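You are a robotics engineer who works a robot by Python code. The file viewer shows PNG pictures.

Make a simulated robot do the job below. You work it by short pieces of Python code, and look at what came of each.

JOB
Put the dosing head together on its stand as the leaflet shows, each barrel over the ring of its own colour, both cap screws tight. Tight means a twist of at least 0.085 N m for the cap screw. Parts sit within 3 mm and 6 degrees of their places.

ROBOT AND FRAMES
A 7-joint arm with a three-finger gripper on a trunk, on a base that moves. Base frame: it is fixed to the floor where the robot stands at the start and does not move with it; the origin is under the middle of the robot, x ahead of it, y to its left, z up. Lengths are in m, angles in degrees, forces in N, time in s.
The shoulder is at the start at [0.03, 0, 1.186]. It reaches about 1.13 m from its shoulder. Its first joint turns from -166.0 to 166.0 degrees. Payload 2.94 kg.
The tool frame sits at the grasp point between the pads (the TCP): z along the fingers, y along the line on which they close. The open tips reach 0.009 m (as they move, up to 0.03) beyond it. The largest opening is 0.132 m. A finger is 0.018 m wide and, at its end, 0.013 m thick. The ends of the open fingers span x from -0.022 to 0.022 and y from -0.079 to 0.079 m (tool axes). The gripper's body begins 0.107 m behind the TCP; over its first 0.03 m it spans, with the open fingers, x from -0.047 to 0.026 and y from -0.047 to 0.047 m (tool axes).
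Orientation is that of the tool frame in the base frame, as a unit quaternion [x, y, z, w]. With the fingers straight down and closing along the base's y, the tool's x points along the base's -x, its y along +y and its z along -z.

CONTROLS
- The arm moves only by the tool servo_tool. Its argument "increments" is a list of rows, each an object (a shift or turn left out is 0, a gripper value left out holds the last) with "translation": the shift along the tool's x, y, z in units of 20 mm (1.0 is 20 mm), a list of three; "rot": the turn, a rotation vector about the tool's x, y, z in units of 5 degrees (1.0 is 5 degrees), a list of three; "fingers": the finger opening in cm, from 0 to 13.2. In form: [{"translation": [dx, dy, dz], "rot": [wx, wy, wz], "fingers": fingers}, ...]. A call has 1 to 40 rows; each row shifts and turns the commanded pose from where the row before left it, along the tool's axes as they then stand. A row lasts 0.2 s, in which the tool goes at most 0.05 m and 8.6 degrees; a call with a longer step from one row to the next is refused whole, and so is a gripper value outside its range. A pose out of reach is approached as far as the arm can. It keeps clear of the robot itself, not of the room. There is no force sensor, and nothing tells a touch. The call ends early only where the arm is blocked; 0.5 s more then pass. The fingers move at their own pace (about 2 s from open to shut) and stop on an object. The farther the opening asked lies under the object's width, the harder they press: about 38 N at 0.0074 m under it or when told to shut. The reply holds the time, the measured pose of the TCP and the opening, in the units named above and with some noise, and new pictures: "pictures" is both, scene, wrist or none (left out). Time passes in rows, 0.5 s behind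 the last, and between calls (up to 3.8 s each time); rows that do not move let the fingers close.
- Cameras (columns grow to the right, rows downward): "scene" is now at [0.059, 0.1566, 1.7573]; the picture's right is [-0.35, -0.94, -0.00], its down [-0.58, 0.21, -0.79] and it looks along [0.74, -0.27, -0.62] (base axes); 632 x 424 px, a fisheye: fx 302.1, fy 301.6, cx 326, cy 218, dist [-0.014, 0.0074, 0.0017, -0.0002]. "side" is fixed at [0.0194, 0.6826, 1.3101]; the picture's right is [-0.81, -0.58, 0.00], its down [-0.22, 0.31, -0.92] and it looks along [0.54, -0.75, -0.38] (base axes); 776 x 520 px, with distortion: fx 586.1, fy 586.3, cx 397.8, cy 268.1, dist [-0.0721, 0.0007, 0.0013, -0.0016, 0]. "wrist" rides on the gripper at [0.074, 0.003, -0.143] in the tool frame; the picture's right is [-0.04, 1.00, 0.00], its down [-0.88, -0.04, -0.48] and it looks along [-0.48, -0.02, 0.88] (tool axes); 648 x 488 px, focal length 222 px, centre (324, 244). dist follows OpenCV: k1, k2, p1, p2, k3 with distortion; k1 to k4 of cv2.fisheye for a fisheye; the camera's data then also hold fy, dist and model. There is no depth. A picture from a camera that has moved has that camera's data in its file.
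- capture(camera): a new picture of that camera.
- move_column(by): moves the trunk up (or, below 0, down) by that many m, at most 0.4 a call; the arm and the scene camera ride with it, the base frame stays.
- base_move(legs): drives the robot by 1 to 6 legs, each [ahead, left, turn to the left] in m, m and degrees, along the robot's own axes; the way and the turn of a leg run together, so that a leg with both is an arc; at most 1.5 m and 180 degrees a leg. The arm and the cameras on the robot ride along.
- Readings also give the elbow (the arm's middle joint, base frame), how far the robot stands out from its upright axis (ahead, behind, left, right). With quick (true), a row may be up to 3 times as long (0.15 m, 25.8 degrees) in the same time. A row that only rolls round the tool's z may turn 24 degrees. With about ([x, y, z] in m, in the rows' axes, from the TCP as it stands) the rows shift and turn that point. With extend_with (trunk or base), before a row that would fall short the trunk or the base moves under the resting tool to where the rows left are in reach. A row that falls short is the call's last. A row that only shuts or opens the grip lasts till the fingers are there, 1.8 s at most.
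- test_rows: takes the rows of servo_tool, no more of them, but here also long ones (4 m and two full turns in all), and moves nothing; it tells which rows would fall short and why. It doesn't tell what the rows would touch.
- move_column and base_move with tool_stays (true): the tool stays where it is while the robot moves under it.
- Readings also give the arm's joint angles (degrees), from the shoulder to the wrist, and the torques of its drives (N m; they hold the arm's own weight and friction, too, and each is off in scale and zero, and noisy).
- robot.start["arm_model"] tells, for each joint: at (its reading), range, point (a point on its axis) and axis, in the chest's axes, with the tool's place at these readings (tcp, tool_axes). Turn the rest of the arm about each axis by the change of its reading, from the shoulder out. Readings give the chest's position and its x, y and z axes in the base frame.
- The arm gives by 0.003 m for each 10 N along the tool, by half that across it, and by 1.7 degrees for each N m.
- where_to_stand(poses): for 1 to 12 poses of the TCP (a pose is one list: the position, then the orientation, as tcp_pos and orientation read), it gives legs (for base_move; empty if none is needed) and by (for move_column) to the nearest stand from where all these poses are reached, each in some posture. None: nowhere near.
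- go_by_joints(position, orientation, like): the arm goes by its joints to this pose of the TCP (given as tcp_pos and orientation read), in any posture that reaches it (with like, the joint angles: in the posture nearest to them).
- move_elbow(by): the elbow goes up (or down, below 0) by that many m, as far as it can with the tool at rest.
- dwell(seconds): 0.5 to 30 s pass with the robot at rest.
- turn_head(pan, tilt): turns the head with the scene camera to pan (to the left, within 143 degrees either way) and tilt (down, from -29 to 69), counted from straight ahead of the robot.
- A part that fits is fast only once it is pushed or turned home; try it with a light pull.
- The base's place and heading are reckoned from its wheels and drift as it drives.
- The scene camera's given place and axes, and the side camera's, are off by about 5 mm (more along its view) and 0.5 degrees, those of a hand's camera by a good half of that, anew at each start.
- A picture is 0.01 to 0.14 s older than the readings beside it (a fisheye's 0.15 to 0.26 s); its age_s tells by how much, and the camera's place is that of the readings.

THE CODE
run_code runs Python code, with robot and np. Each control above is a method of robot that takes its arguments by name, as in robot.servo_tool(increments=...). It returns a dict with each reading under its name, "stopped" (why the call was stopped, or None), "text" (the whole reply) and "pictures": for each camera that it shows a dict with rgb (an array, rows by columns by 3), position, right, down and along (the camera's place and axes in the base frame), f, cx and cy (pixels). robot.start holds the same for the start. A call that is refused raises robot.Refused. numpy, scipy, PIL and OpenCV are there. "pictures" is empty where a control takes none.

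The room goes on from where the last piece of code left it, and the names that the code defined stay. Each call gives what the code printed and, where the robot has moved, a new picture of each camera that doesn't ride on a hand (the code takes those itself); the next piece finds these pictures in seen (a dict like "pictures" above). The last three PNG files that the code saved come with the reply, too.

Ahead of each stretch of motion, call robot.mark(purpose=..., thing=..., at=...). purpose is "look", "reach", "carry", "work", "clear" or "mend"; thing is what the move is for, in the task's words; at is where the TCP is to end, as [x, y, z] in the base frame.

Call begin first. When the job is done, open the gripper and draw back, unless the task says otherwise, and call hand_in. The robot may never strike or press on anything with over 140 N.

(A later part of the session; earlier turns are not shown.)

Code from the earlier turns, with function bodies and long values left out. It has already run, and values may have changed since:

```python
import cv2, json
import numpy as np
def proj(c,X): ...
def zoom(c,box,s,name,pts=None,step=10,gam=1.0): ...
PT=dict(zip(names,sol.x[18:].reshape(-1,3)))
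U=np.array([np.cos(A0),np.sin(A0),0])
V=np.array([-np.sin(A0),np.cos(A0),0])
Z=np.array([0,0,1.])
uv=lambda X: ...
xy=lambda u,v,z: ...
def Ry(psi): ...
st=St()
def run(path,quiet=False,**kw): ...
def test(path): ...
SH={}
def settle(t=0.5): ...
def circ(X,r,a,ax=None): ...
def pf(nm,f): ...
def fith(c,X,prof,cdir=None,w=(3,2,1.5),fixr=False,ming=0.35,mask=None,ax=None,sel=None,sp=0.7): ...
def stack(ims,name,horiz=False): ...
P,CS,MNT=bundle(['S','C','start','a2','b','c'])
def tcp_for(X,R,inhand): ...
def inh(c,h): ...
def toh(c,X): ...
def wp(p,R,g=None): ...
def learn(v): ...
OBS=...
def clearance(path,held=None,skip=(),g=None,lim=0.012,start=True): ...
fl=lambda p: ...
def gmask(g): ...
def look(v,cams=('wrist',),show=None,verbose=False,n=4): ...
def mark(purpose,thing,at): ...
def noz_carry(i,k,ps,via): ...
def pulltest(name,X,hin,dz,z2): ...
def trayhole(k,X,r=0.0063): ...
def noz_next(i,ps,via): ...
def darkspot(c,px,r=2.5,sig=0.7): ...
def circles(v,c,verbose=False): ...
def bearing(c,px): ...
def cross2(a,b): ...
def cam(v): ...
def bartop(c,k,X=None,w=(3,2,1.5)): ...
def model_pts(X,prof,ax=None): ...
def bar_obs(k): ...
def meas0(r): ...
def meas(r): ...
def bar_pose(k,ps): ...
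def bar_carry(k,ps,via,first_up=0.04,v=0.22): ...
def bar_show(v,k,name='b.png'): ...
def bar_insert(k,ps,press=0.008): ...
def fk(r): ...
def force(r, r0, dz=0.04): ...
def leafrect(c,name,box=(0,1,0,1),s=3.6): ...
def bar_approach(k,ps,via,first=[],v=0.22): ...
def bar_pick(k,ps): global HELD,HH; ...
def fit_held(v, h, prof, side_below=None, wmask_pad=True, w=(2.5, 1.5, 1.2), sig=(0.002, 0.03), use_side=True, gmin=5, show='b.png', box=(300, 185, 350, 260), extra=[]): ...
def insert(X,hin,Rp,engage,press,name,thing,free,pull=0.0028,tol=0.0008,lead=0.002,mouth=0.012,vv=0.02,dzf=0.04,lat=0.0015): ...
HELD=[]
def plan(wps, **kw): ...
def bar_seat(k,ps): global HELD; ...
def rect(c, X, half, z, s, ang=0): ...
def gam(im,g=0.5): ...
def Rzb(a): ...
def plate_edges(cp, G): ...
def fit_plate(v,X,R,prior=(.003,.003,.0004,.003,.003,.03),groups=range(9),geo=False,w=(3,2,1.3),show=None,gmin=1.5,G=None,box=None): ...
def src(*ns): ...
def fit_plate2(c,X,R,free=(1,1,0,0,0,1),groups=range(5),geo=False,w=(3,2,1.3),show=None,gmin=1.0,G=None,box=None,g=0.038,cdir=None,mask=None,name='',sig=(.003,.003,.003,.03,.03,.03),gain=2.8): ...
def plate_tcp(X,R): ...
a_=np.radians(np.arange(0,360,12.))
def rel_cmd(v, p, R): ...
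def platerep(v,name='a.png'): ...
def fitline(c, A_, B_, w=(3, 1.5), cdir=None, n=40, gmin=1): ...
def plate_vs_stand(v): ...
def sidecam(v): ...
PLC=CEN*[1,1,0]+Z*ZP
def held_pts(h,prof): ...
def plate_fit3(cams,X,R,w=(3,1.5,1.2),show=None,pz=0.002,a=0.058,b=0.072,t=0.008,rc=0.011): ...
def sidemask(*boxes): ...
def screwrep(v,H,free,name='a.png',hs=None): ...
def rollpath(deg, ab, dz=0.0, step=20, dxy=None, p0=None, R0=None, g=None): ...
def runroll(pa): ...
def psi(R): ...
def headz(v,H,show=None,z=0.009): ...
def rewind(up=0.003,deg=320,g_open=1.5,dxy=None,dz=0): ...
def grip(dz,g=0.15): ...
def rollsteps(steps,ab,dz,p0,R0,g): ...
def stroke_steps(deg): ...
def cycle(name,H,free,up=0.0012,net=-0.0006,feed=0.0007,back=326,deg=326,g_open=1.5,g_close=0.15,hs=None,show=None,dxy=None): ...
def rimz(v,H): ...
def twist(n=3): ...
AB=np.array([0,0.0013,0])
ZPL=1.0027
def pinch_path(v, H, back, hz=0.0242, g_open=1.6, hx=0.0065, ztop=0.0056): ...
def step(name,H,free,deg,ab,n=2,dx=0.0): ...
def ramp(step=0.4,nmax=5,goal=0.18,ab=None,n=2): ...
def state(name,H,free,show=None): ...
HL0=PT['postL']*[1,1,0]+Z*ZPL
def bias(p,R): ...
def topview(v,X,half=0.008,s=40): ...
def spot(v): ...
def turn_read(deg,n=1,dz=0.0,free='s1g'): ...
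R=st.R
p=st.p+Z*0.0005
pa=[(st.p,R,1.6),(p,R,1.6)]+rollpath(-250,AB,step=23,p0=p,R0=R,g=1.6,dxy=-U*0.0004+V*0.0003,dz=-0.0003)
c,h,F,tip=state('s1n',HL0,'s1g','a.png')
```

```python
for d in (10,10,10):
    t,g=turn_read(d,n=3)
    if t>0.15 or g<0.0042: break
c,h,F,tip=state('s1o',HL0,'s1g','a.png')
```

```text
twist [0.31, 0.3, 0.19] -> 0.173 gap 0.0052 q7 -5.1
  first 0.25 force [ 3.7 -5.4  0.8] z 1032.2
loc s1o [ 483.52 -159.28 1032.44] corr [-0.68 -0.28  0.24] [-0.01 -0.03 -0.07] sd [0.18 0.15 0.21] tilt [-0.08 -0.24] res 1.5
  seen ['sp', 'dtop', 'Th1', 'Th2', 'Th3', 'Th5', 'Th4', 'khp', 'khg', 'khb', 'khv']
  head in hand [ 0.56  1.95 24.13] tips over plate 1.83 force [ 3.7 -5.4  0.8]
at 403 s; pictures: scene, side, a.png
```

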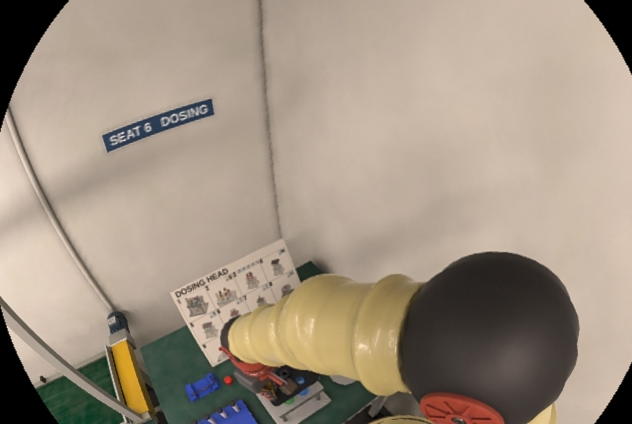

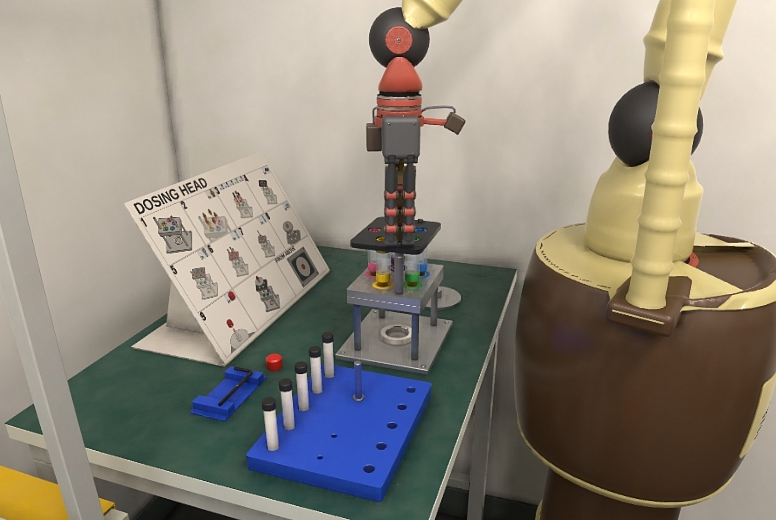

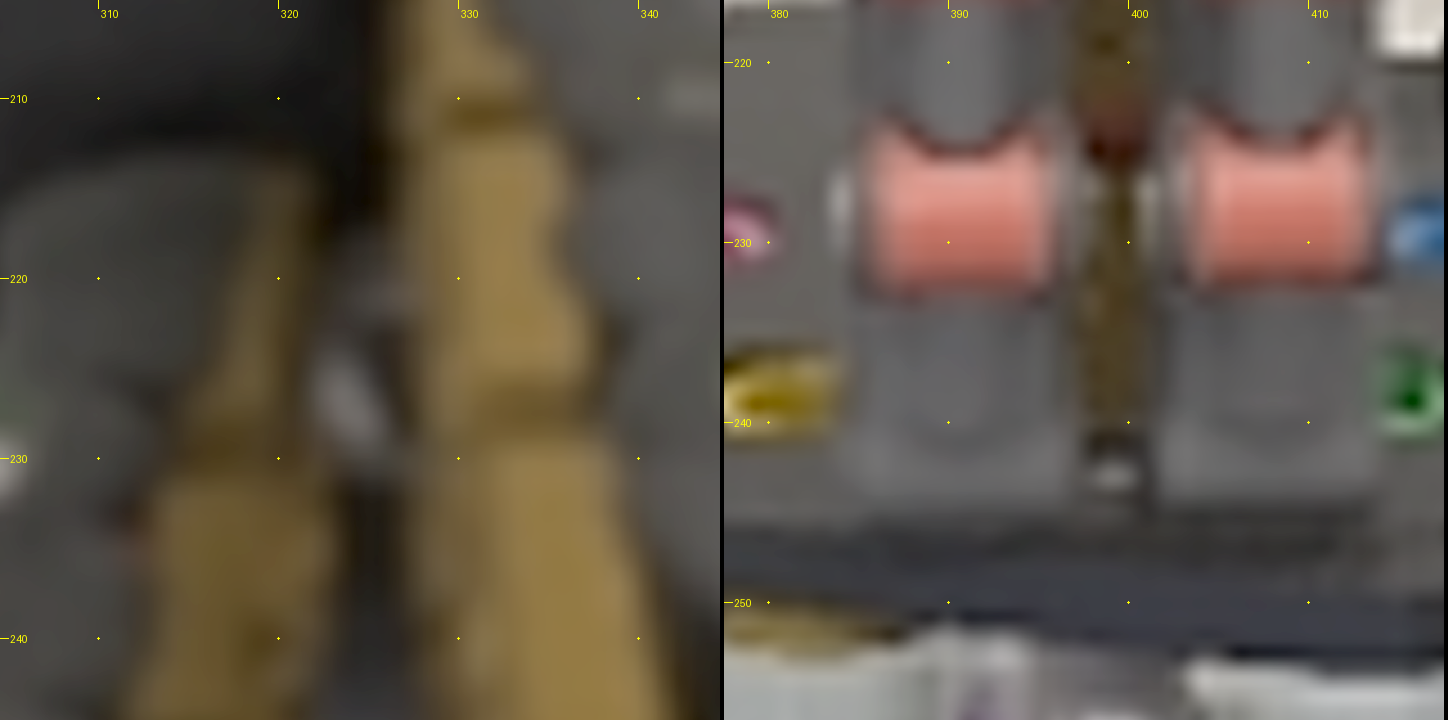

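```python
mark('clear','cap screw',HL0+Z*0.06); p=st.p+Z*0.002; run([(st.p,st.R,2.8),(p,st.R,2.8)])
c,h,F,tip=state('s1p',HL0,'s1g','a.png')
Xq,Rq=plate_fit3([(c,gmask(0.028)),(sidecam('s1p'),sidemask((378,170,420,256)))],PLC,Rzb(0.4))
im=[leafrect(cam(v),None,s=3.4) for v in ('bpd2',)]; stack(im,'b.png')
```

```text
t=404.6 uvz [ 482.7 -158.4 1034.1] err [ 0.9  0.9 -0.9] rot [0.13 0.13 0.07] gap 0.0279 q [-33.6, -11.6, 33.3, 119.8, 0.4, 38.5, -5.6] tq [0.59, -13.41, -17.51, -9.63, -0.12, -0.24, 0.05] 
loc s1p [ 482.52 -158.25 1033.07] corr [-0.18  0.17 -1.03] [-0.07  0.01 -0.15] sd [0.19 0.2  0.24] tilt [-0.14  0.16] res 1.21
  seen ['sp', 'dtop', 'Th1', 'Th2', 'Th3', 'Th5', 'Th4', 'khp', 'khg', 'khb', 'khv']
  head in hand [ 0.06  0.46 24.77] tips over plate 0.51 force [-0.1  0.  -0.1]
plate - nominal [ 0.14 -0.07  0.52] angle 0.27 tilt [-0.08  0.03] bias px [0.1  0.04] rms [0.2, 0.08] [134, 108]
   postL hole - post [ 0.03 -0.35  8.09]
   postR hole - post [ 0.33 -0.29  8.15]
at 405 s; pictures: scene, side, a.png, b.png
```

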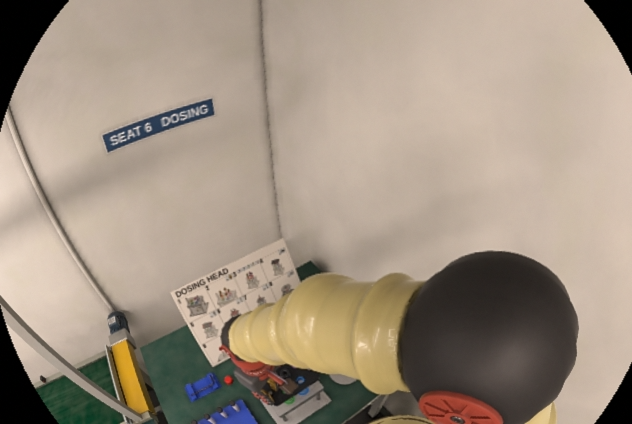

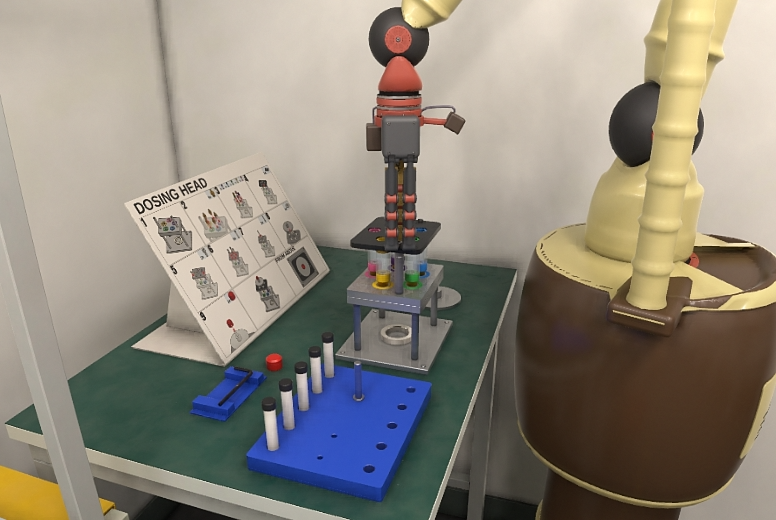

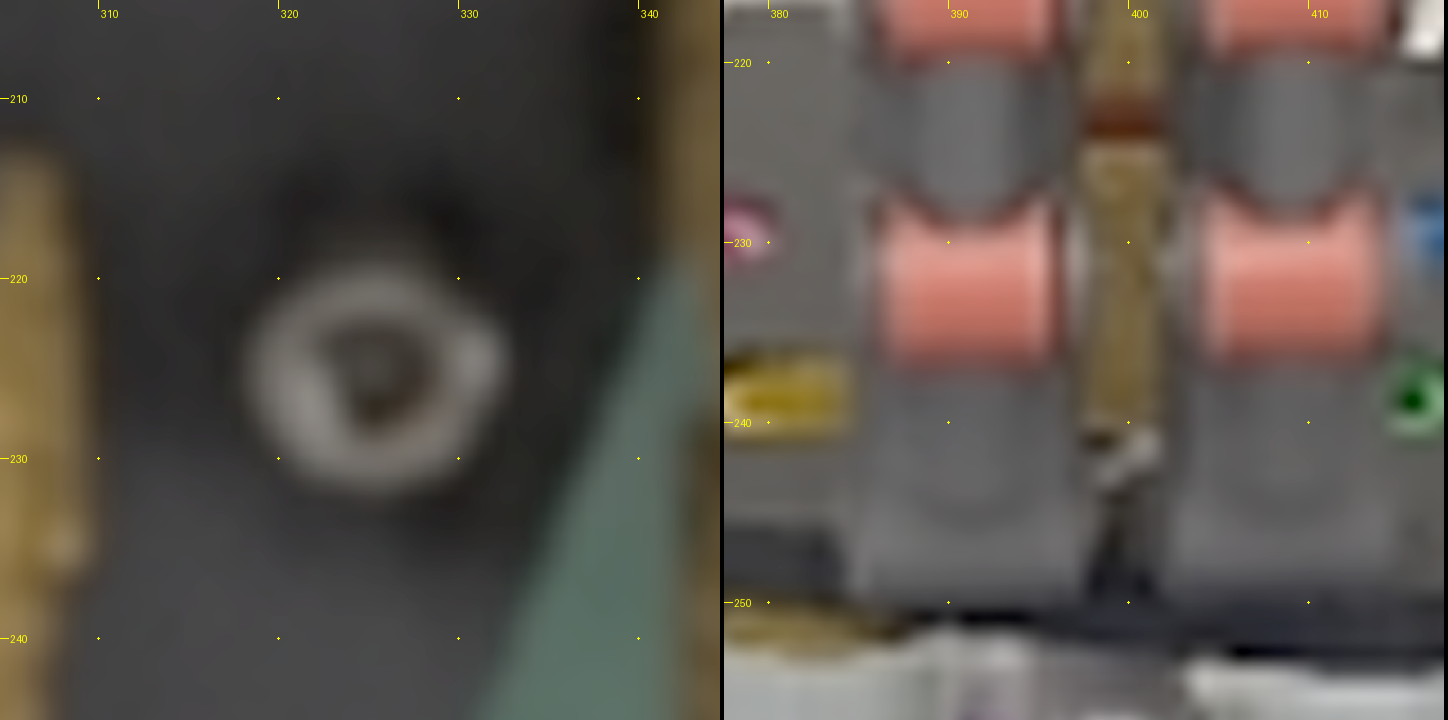

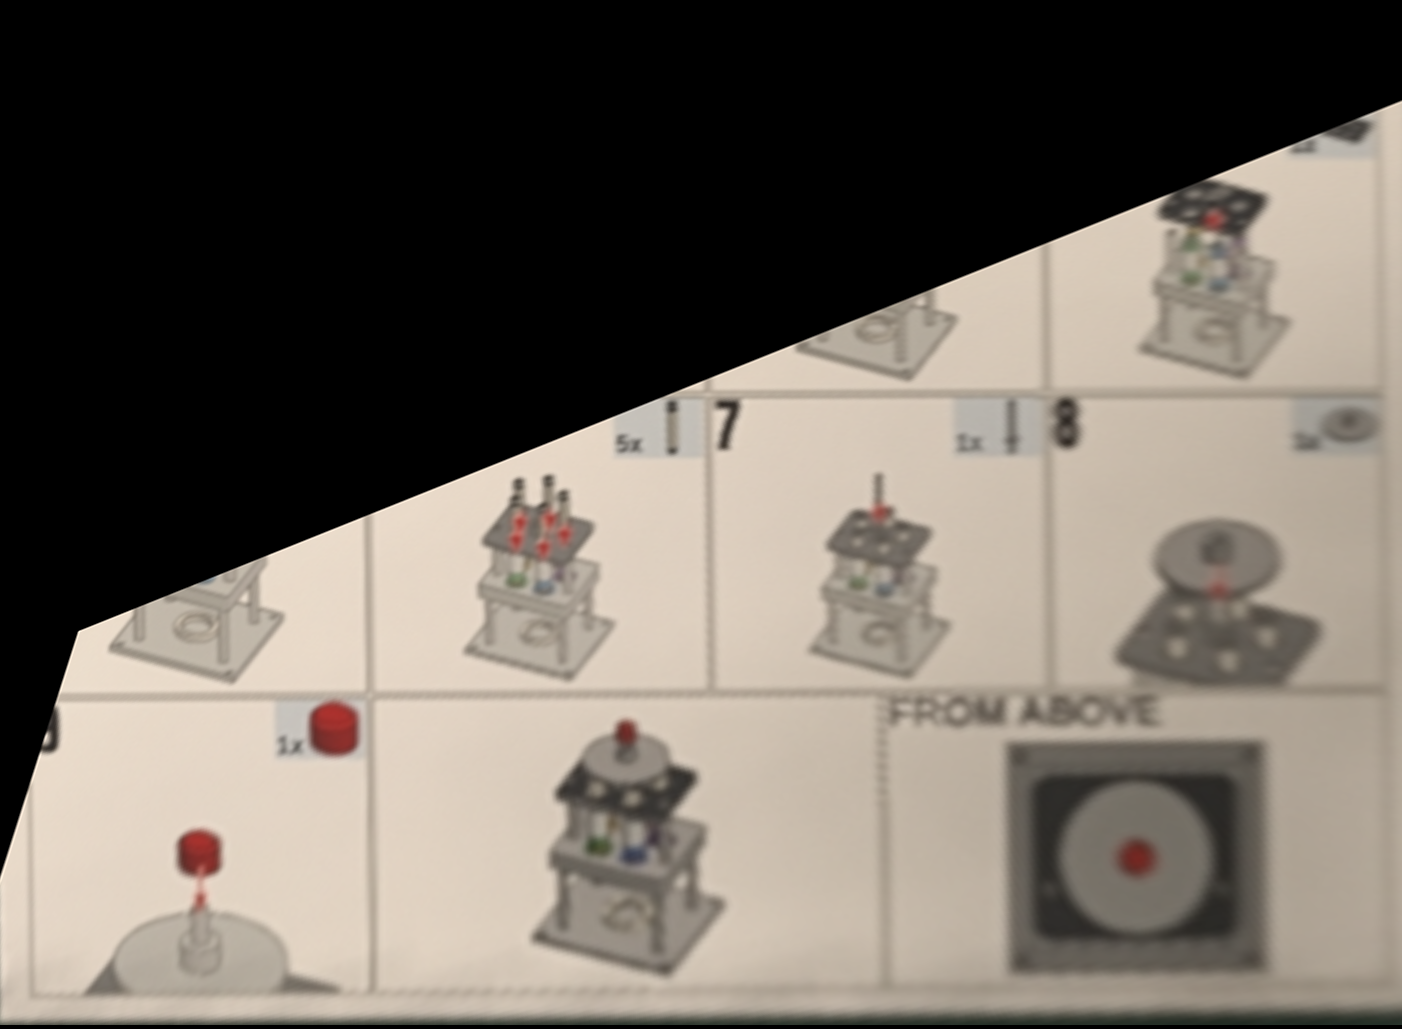

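```python
o=PT['lf4']; ex=PT['lf3']-o; ey=PT['lf1']-o
def bestviews(box,k=3):
    Pc=np.array([o+a*ex+b*ey for a in box[:2] for b in box[2:]]); out=[]
    for v in SH:
        if v not in CS or 'wrist' not in SH[v]: continue
        cc=cam(v)
        if ((Pc-cc['position'])@cc['along']).min()<0.05: continue
        p=proj(cc,Pc)
        if p.min()<0 or p[:,0].max()>647 or p[:,1].max()>487: continue
        gm=gmask(SH[v]['r']['finger_gap'])
        if gm[np.int32(p[:,1]),np.int32(p[:,0])].any() or gm[int(p[:,1].mean()),int(p[:,0].mean())]: continue
        out.append((min(np.linalg.norm(p[0]-p[1])/np.linalg.norm(Pc[0]-Pc[1]),np.linalg.norm(p[0]-p[2])/np.linalg.norm(Pc[0]-Pc[2])),v))
    return sorted(out)[::-1][:k]
for nm,box in [('a.png',(0.77,0.97,0.47,0.68)),('b.png',(0.37,0.53,0.68,0.96)),('c.png',(0.56,0.70,0.43,0.68))]:
    bv=bestviews(box); print(nm,bv); stack([leafrect(cam(v),None,box,s=7) for _,v in bv],nm,True)
```

```text
a.png [(np.float64(790.6213502965425), 's1n'), (np.float64(725.4779654980873), 's2q2'), (np.float64(714.817016134946), 's1p')]
b.png [(np.float64(1654.6148650813745), 'bga'), (np.float64(1229.382390024081), 's2v'), (np.float64(1039.4789286239206), 's2q2')]
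c.png [(np.float64(994.2246944865226), 's2q1'), (np.float64(930.2013603640451), 's2q0'), (np.float64(890.622861819857), 's2u')]
at 405 s; pictures: a.png, b.png, c.png
```

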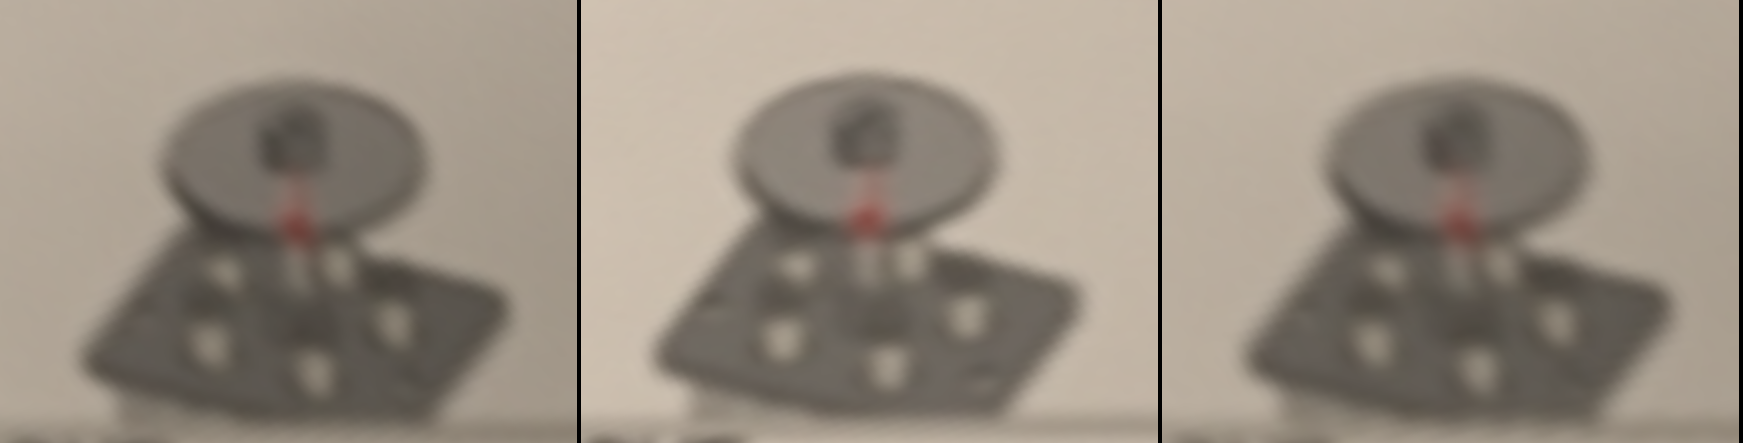

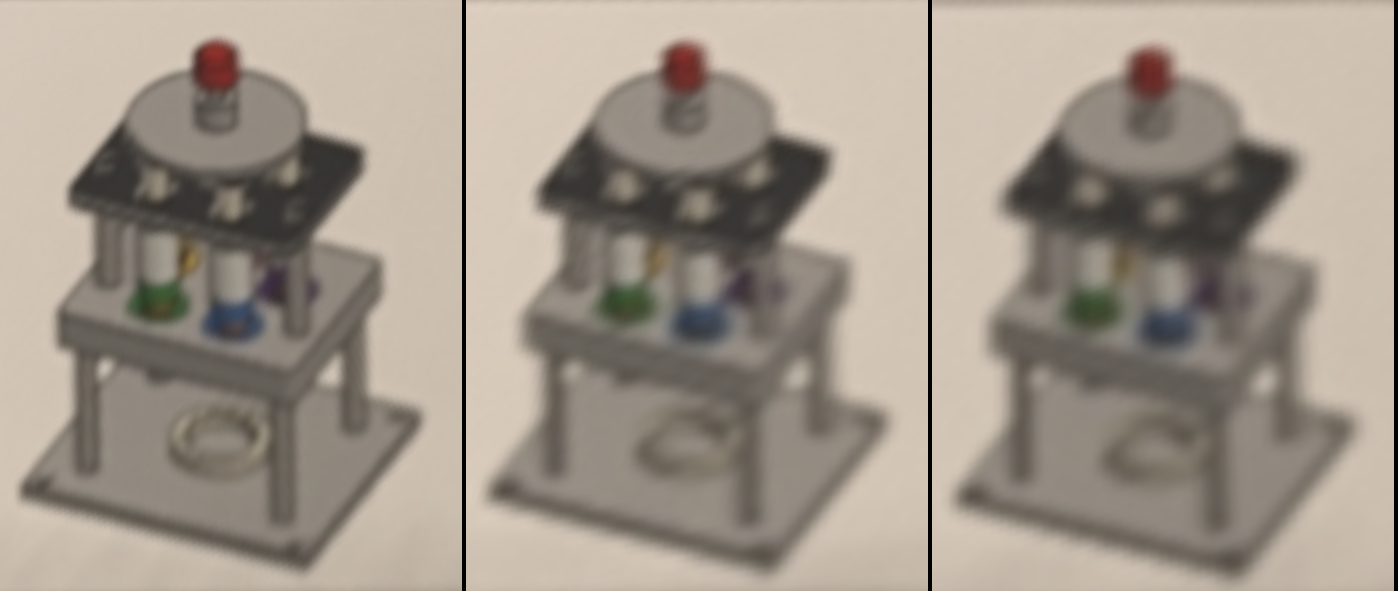

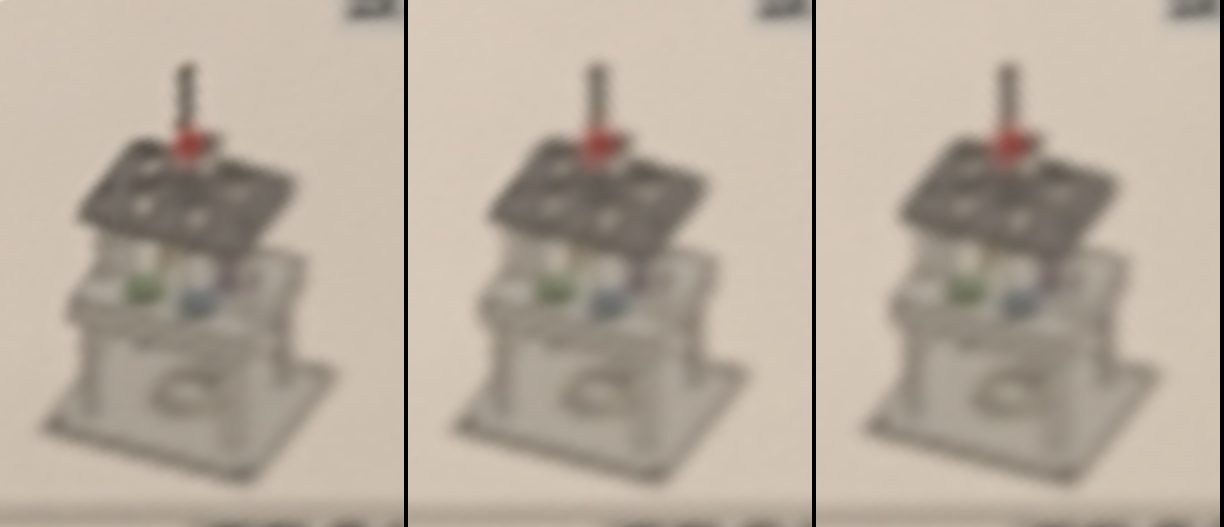

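```python
OBS['scL']=('c',HL0,0.005,ZPL,ZPL+0.0057); ZPL=1.0026
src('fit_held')
HPZ=0.0185
def to_plunger(k,ps,name,first):
    Rg=Ry(ps); tg=tcp_for(PT[k],Rg,[0,0.0005,HPZ]); hov=tg+Z*0.019
    pa=plan(first+[wp(hov+Z*0.04,Rg,2.8),wp(hov,Rg,2.8)],v=0.22,w=41,blend=0.02)
    s=clearance(pa,lim=0.015); return pa,tg
pa,tg=to_plunger('P1',-72,'p1a',[(st.p+Z*0.03,None,None),wp(xy(0.51,-0.085,1.055),Ry(-25))])
test(pa)
```

```text
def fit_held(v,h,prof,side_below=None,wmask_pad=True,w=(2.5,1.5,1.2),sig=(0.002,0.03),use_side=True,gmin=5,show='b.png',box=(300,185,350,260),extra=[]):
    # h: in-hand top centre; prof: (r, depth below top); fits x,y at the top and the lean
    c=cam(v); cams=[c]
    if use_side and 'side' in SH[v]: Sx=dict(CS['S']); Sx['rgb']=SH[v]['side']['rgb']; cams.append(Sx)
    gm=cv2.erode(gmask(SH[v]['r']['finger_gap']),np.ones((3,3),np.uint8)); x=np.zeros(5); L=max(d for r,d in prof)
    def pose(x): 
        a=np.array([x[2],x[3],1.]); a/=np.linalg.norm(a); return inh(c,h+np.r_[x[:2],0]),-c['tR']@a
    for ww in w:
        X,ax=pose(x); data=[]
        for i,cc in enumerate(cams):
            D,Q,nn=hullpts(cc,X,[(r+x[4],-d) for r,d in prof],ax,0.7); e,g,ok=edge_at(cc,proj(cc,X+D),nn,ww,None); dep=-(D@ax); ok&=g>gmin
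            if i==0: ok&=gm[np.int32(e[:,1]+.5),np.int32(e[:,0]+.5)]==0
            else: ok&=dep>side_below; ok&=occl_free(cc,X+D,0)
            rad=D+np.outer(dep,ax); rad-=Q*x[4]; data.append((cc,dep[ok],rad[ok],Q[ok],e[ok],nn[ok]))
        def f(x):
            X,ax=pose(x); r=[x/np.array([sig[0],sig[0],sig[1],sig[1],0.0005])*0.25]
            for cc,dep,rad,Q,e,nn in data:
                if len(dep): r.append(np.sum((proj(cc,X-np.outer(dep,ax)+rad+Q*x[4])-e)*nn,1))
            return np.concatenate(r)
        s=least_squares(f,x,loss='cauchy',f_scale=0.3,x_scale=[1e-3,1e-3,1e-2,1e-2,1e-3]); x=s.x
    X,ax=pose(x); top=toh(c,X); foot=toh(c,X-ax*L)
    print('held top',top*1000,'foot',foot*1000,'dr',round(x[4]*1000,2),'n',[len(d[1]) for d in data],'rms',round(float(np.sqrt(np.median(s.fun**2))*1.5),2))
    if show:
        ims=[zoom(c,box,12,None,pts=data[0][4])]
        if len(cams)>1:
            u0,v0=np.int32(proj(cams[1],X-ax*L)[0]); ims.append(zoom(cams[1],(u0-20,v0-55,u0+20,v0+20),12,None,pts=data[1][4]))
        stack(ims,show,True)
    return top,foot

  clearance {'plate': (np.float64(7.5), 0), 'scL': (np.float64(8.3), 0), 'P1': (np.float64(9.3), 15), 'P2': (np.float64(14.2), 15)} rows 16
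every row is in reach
at 405 s; pictures: scene, side
```

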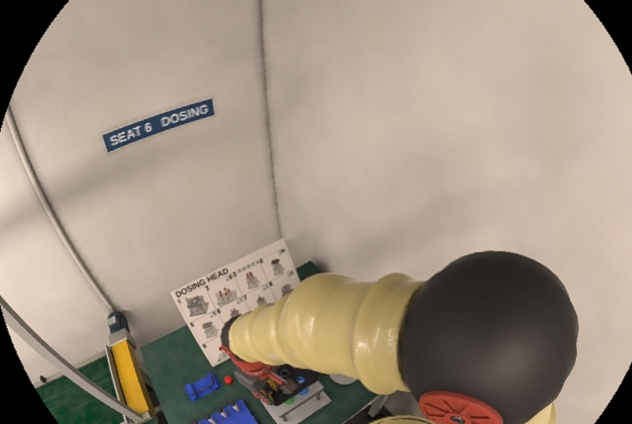

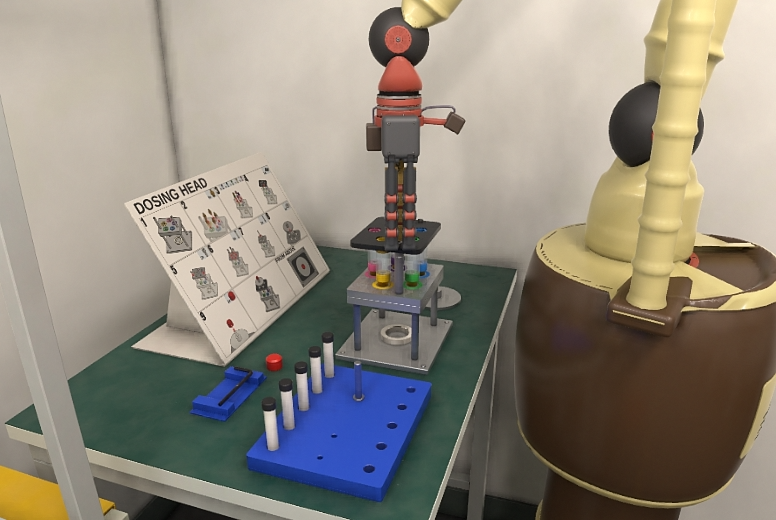

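```python
mark('reach','plunger',tg); run(pa); settle()
c=look('p1a',('wrist','side'),show='a.png',n=8); learn('p1a'); cs=sidecam('p1a')
E=[]
for k in ('P1','P2','P3'):
    f=fith(c,PT[k],[(0.0085,0),(0.0085,-0.009)],None,w=(2.5,2,1.5)); pf(k,f); E+=list(f['e'])
stack([zoom(c,(280,120,370,250),7,None,pts=E,gam=0.7),zoom(cs,(255,325,345,455),7,None,gam=0.7,pts=proj(cs,np.concatenate([model_pts(PT[k],[(0.0085,0),(0.0085,-0.010),(0.007,-0.0685)])[::3] for k in ('P4','P5')])))],'b.png',True)
```

```text
t=408.3 uvz [558.1 -50.9 927.7] err [0.7 0.2 0.1] rot [-0.32  0.32 -0.13] gap 0.0279 q [-43.7, 9.7, 37.1, 102.6, 0.0, 30.9, 98.6] tq [0.39, -22.91, -20.07, -7.74, -0.06, -0.3, 0.05] 
t=408.8 uvz [558.5 -50.7 927.6] err [1.1 0.4 0. ] rot [-0.32  0.32 -0.13] gap 0.0279 q [-43.7, 9.7, 37.1, 102.6, 0.0, 30.9, 98.6] tq [0.03, -23.17, -20.08, -7.71, -0.13, -0.31, 0.05] 
loc p1a [558.2  -50.65 927.7 ] corr [-0.31  0.06  0.1 ] [ 0.    0.02 -0.  ] sd [0.34 0.27 0.54] tilt [-0.34 -0.32] res 0.11
  seen ['Th1', 'Th2']
  off [-0.74  2.1   0.36] [-0.24  0.31  0.42] pred [-1.52  1.62  0.21]
P1 [559.37 -51.12 890.05] r=8.56 rms=0.18 n=91 px=[326.56 220.22]
P2 [559.34  -6.77 890.05] r=8.71 rms=0.14 n=109 px=[342.32 168.41]
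P3 [559.1   37.7  890.05] r=8.74 rms=0.16 n=131 px=[362.21 102.  ]
at 409 s; pictures: scene, side, a.png, b.png
```

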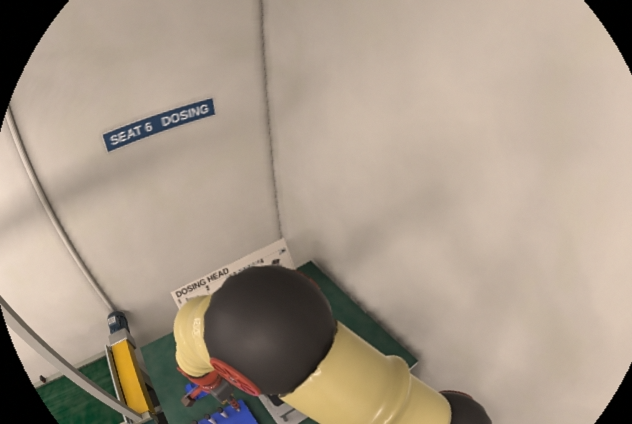

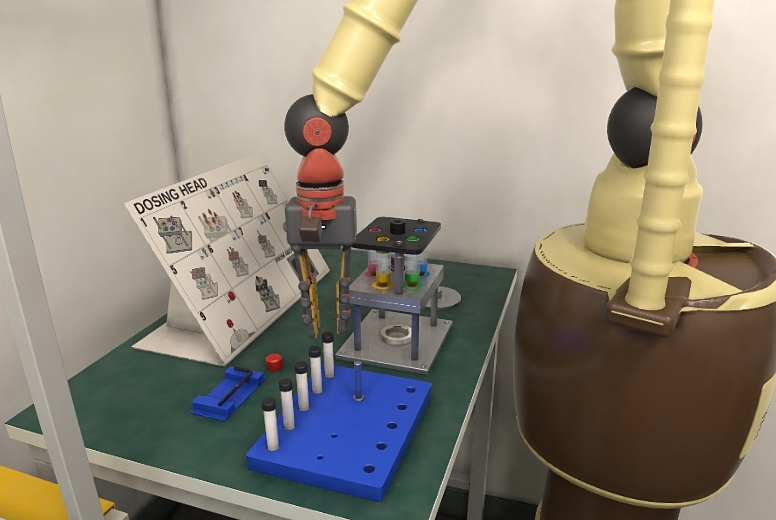

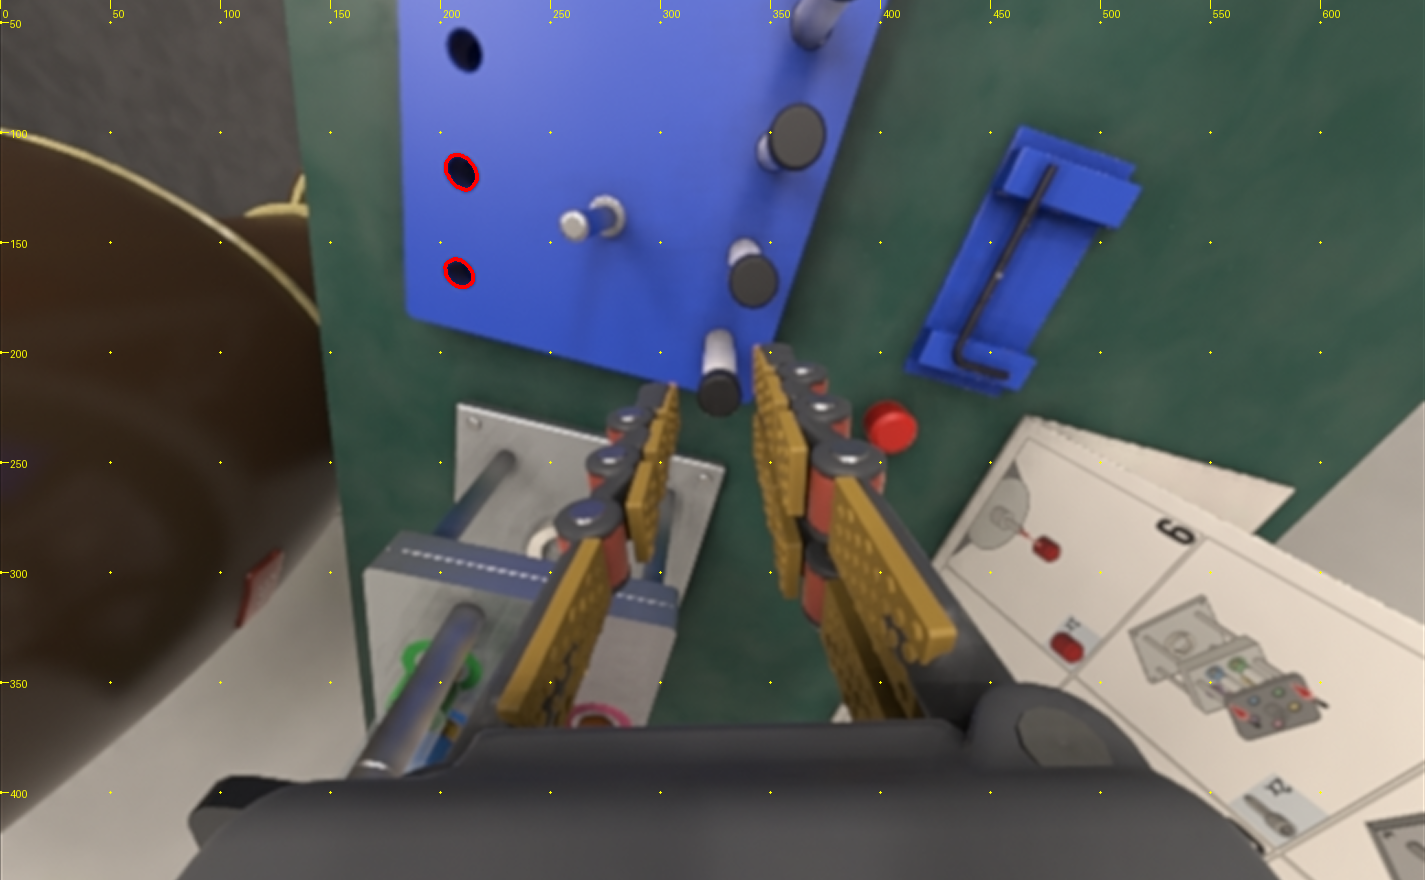

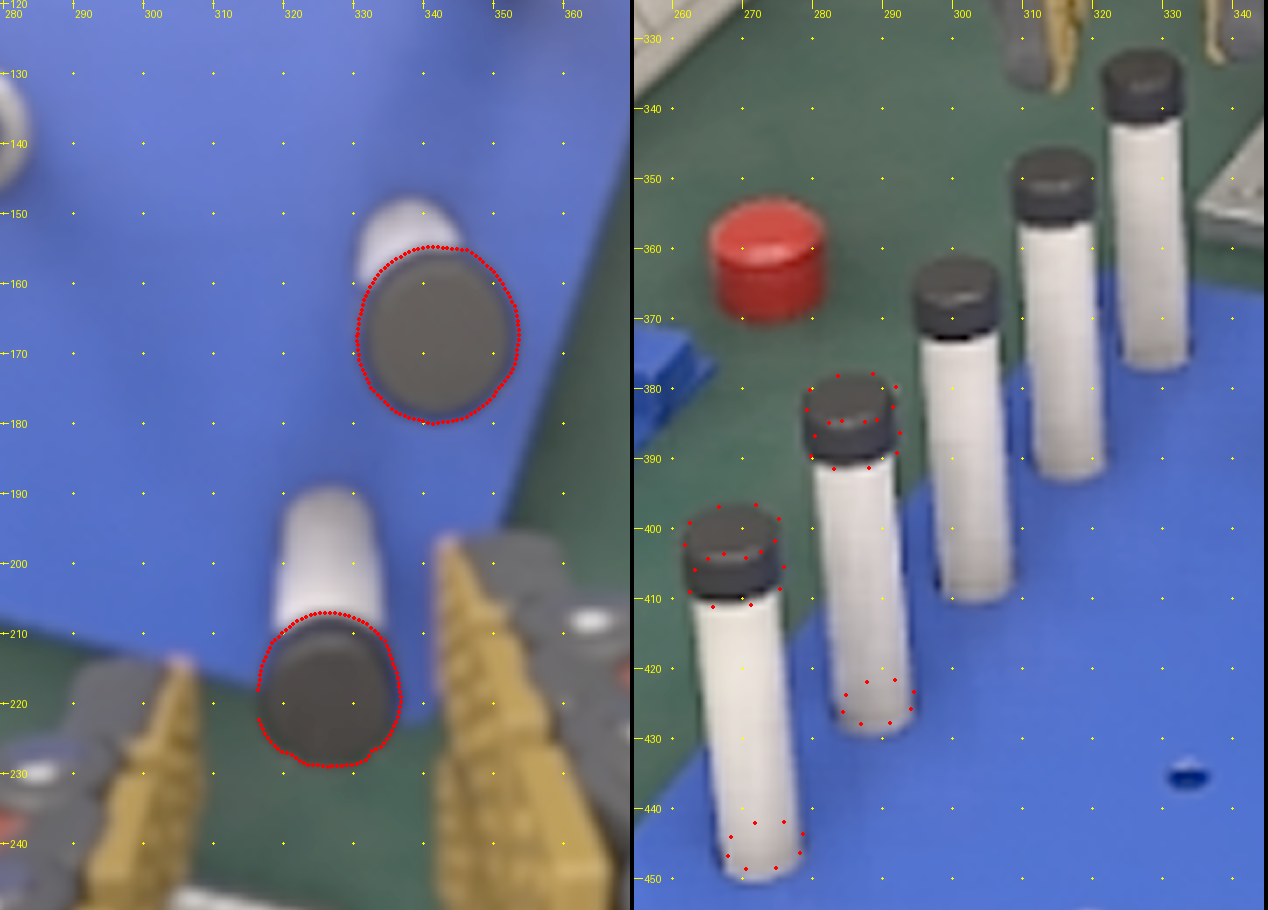

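```python
PPROF=[(0.0086,0),(0.0086,-0.009)]
def grab_plunger(k,va,vb,ps):
    c=cam(va); f=fith(c,PT[k],PPROF,None,w=(2.5,2,1.5)); pf(k,f); assert f['n']>60 and np.linalg.norm(f['X']-PT[k])<0.003; X=f['X']; Rg=Ry(ps)
    tg=tcp_for(X,Rg,[0,0.0005,HPZ]); q,Q=rel_cmd(va,tg,Rg); q1,Q1,_=wp(tg,Rg); q=(q+q1)/2
    pa=plan([(q+Z*0.007,Q1,2.8),(q,Q1,2.8)],v=0.045)+[(q,Q1,0.85)]*2; clearance(pa[:-2],lim=0.006)
    mark('reach','plunger',tg); run(pa); c=look(vb,('wrist','side'),n=6)
    gm=cv2.erode(gmask(st.last['finger_gap']),np.ones((5,5),np.uint8))
    f=fith(c,X,PPROF,None,w=(2.5,2,1.5),fixr=True,mask=lambda e:gm[np.int32(e[:,1]+.5),np.int32(e[:,0]+.5)]==0); pf('held',f); h=toh(c,f['X']); print('in hand',h*1000,'was',toh(c,X)*1000,'force',force(st.last,SH[va]['r']))
    zoom(c,(295,185,360,255),12,'a.png',pts=f['e'],gam=0.7); OBS.pop(k,None); return h
h1=grab_plunger('P1','p1a','p1b',-72)
```

```text
P1 [559.37 -51.12 890.05] r=8.56 rms=0.18 n=91 px=[326.56 220.22]
  clearance {'P1': (np.float64(4.8), 4)} rows 5
t=411.4 uvz [558.2 -52.  908.5] err [-0.6 -0.7 -0. ] rot [-0.16 -0.16  0.03] gap 0.0173 q [-43.6, 11.1, 38.2, 102.2, -0.4, 28.2, 98.9] tq [0.14, -23.21, -20.17, -7.78, -0.13, -0.22, 0.08] 
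loc p1b [558.62 -52.23 908.25] corr [ 0.41 -0.25 -0.25] [ 0.04 -0.04 -0.06] sd [0.26 0.31 0.57] tilt [ 0.21 -0.12] res 1.26
  seen ['sp', 'Th1', 'Th2']
held [558.6  -51.18 890.05] r=8.60 rms=0.18 n=58 px=[325.39 227.75]
in hand [ 1.0682  0.2541 18.1983] was [ 0.8909  1.0051 18.2009] force [ 0.2  0.2 -0.5]
at 411 s; pictures: scene, side, a.png
```

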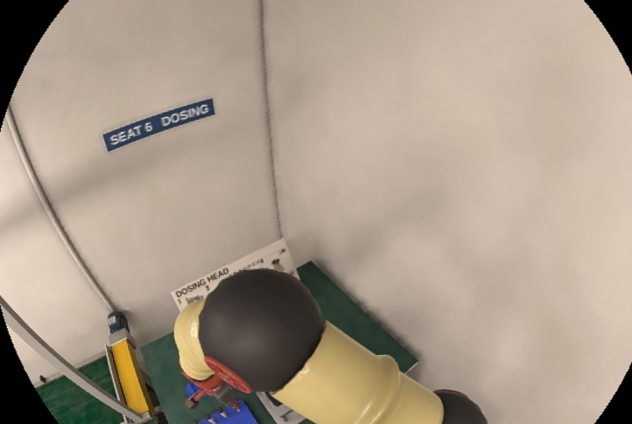

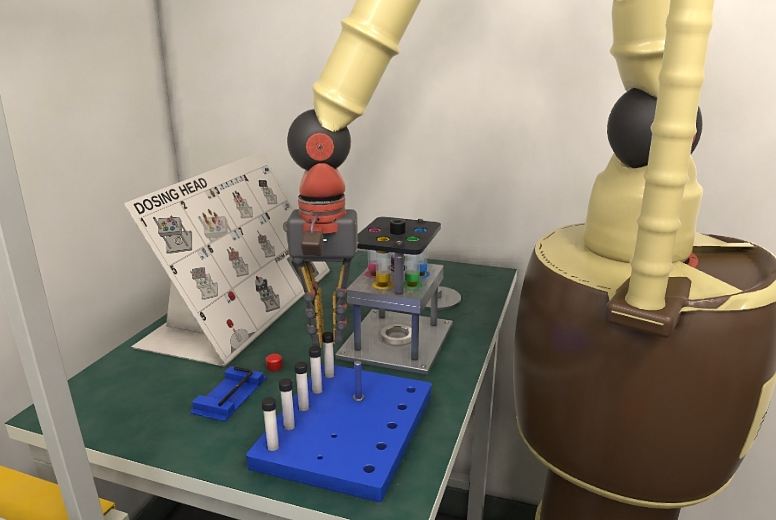

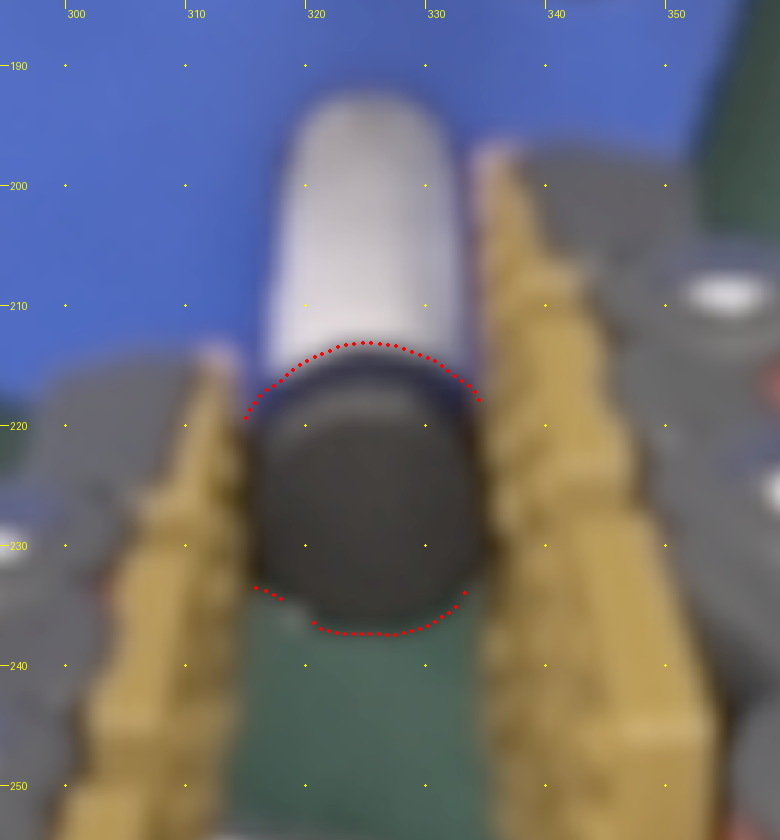

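```python
LP=0.090
def carry_plunger(h,hole,ps,ps0,name,gap=0.012):
    H=PT['k'+hole]*[1,1,0]+Z*1.0013; Rp=Ry(ps); hov=tcp_for(H+Z*(LP+gap),Rp,h); hp_=held_pts(h,[(0.0078,z) for z in np.linspace(0,LP,12)])
    p0=st.p+bias(st.p,st.R)[:3]; u0,v0,_=uv(p0); uh,vh,_=uv(hov); mid=lambda t:Ry(ps0+(ps-ps0)*t)
    wps=[(st.p+Z*0.05,None,None),wp(xy(u0,min(v0,v0*0.5-0.03)-0.005,1.06),mid(0.3)),wp(xy(u0*0.6+uh*0.4,-0.135,1.158),mid(0.7)),wp(hov*[1,1,0]+Z*1.158,mid(0.95)),wp(hov,Rp)]
    pa=plan(wps,v=0.22,w=41,blend=0.018); s=clearance(pa,held=hp_,g=0.0173,lim=0.016,skip=('tray','table')); assert min([v[0] for v in s.values()]+[99])>7
    mark('carry','plunger',tcp_for(H+Z*0.028,Rp,h)); run(pa); settle(); HELD[:]=[hp_]
    c=look(name,('wrist','side'),n=8); learn(name); return H
H=carry_plunger(h1,'hv',-72,-72,'p1c'); c=cam('p1c'); cs=sidecam('p1c')
mp=inh(c,h1)+np.outer([0,.009,0.08,LP],c['tR'][:,2]); x0,y0=np.int32(proj(cs,H)[0])
stack([zoom(c,(295,165,360,245),11,None,pts=proj(c,np.r_[mp,circ(H,0.008,a_)]),gam=0.7),zoom(cs,(x0-30,y0-70,x0+30,y0+10),11,None,gam=0.7,pts=proj(cs,mp))],'b.png',True)
```

```text
clearance {'plate': (np.float64(10.6), 11), 'P2': (np.float64(12.6), 0)} rows 12
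t=414.3 uvz [ 516.3 -254.9 1122.2] err [-0.5  2.   0.7] rot [-0.08 -0.08  0.03] gap 0.0173 q [-18.5, -14.7, 27.3, 115.6, -0.1, 51.6, 73.5] tq [0.29, -12.85, -17.66, -11.09, -0.09, -0.32, 0.08] 
t=414.8 uvz [ 516.6 -255.3 1121.8] err [-0.2  1.6  0.3] rot [-0.08 -0.08  0.03] gap 0.0173 q [-18.4, -14.6, 27.3, 115.5, -0.1, 51.6, 73.4] tq [0.16, -13.5, -17.63, -11.1, -0.1, -0.25, 0.04] 
loc p1c [ 517.06 -255.48 1121.96] corr [ 0.45 -0.22  0.16] [-0.   -0.01  0.06] sd [0.24 0.23 0.53] tilt [ 0.09 -0.09] res 1.68
  seen ['khp', 'khy', 'khg', 'khb']
  off [0.25 2.75 0.77] [-0.13 -0.06  0.62] pred [0.03 1.41 0.31]
at 415 s; pictures: scene, side, b.png
```

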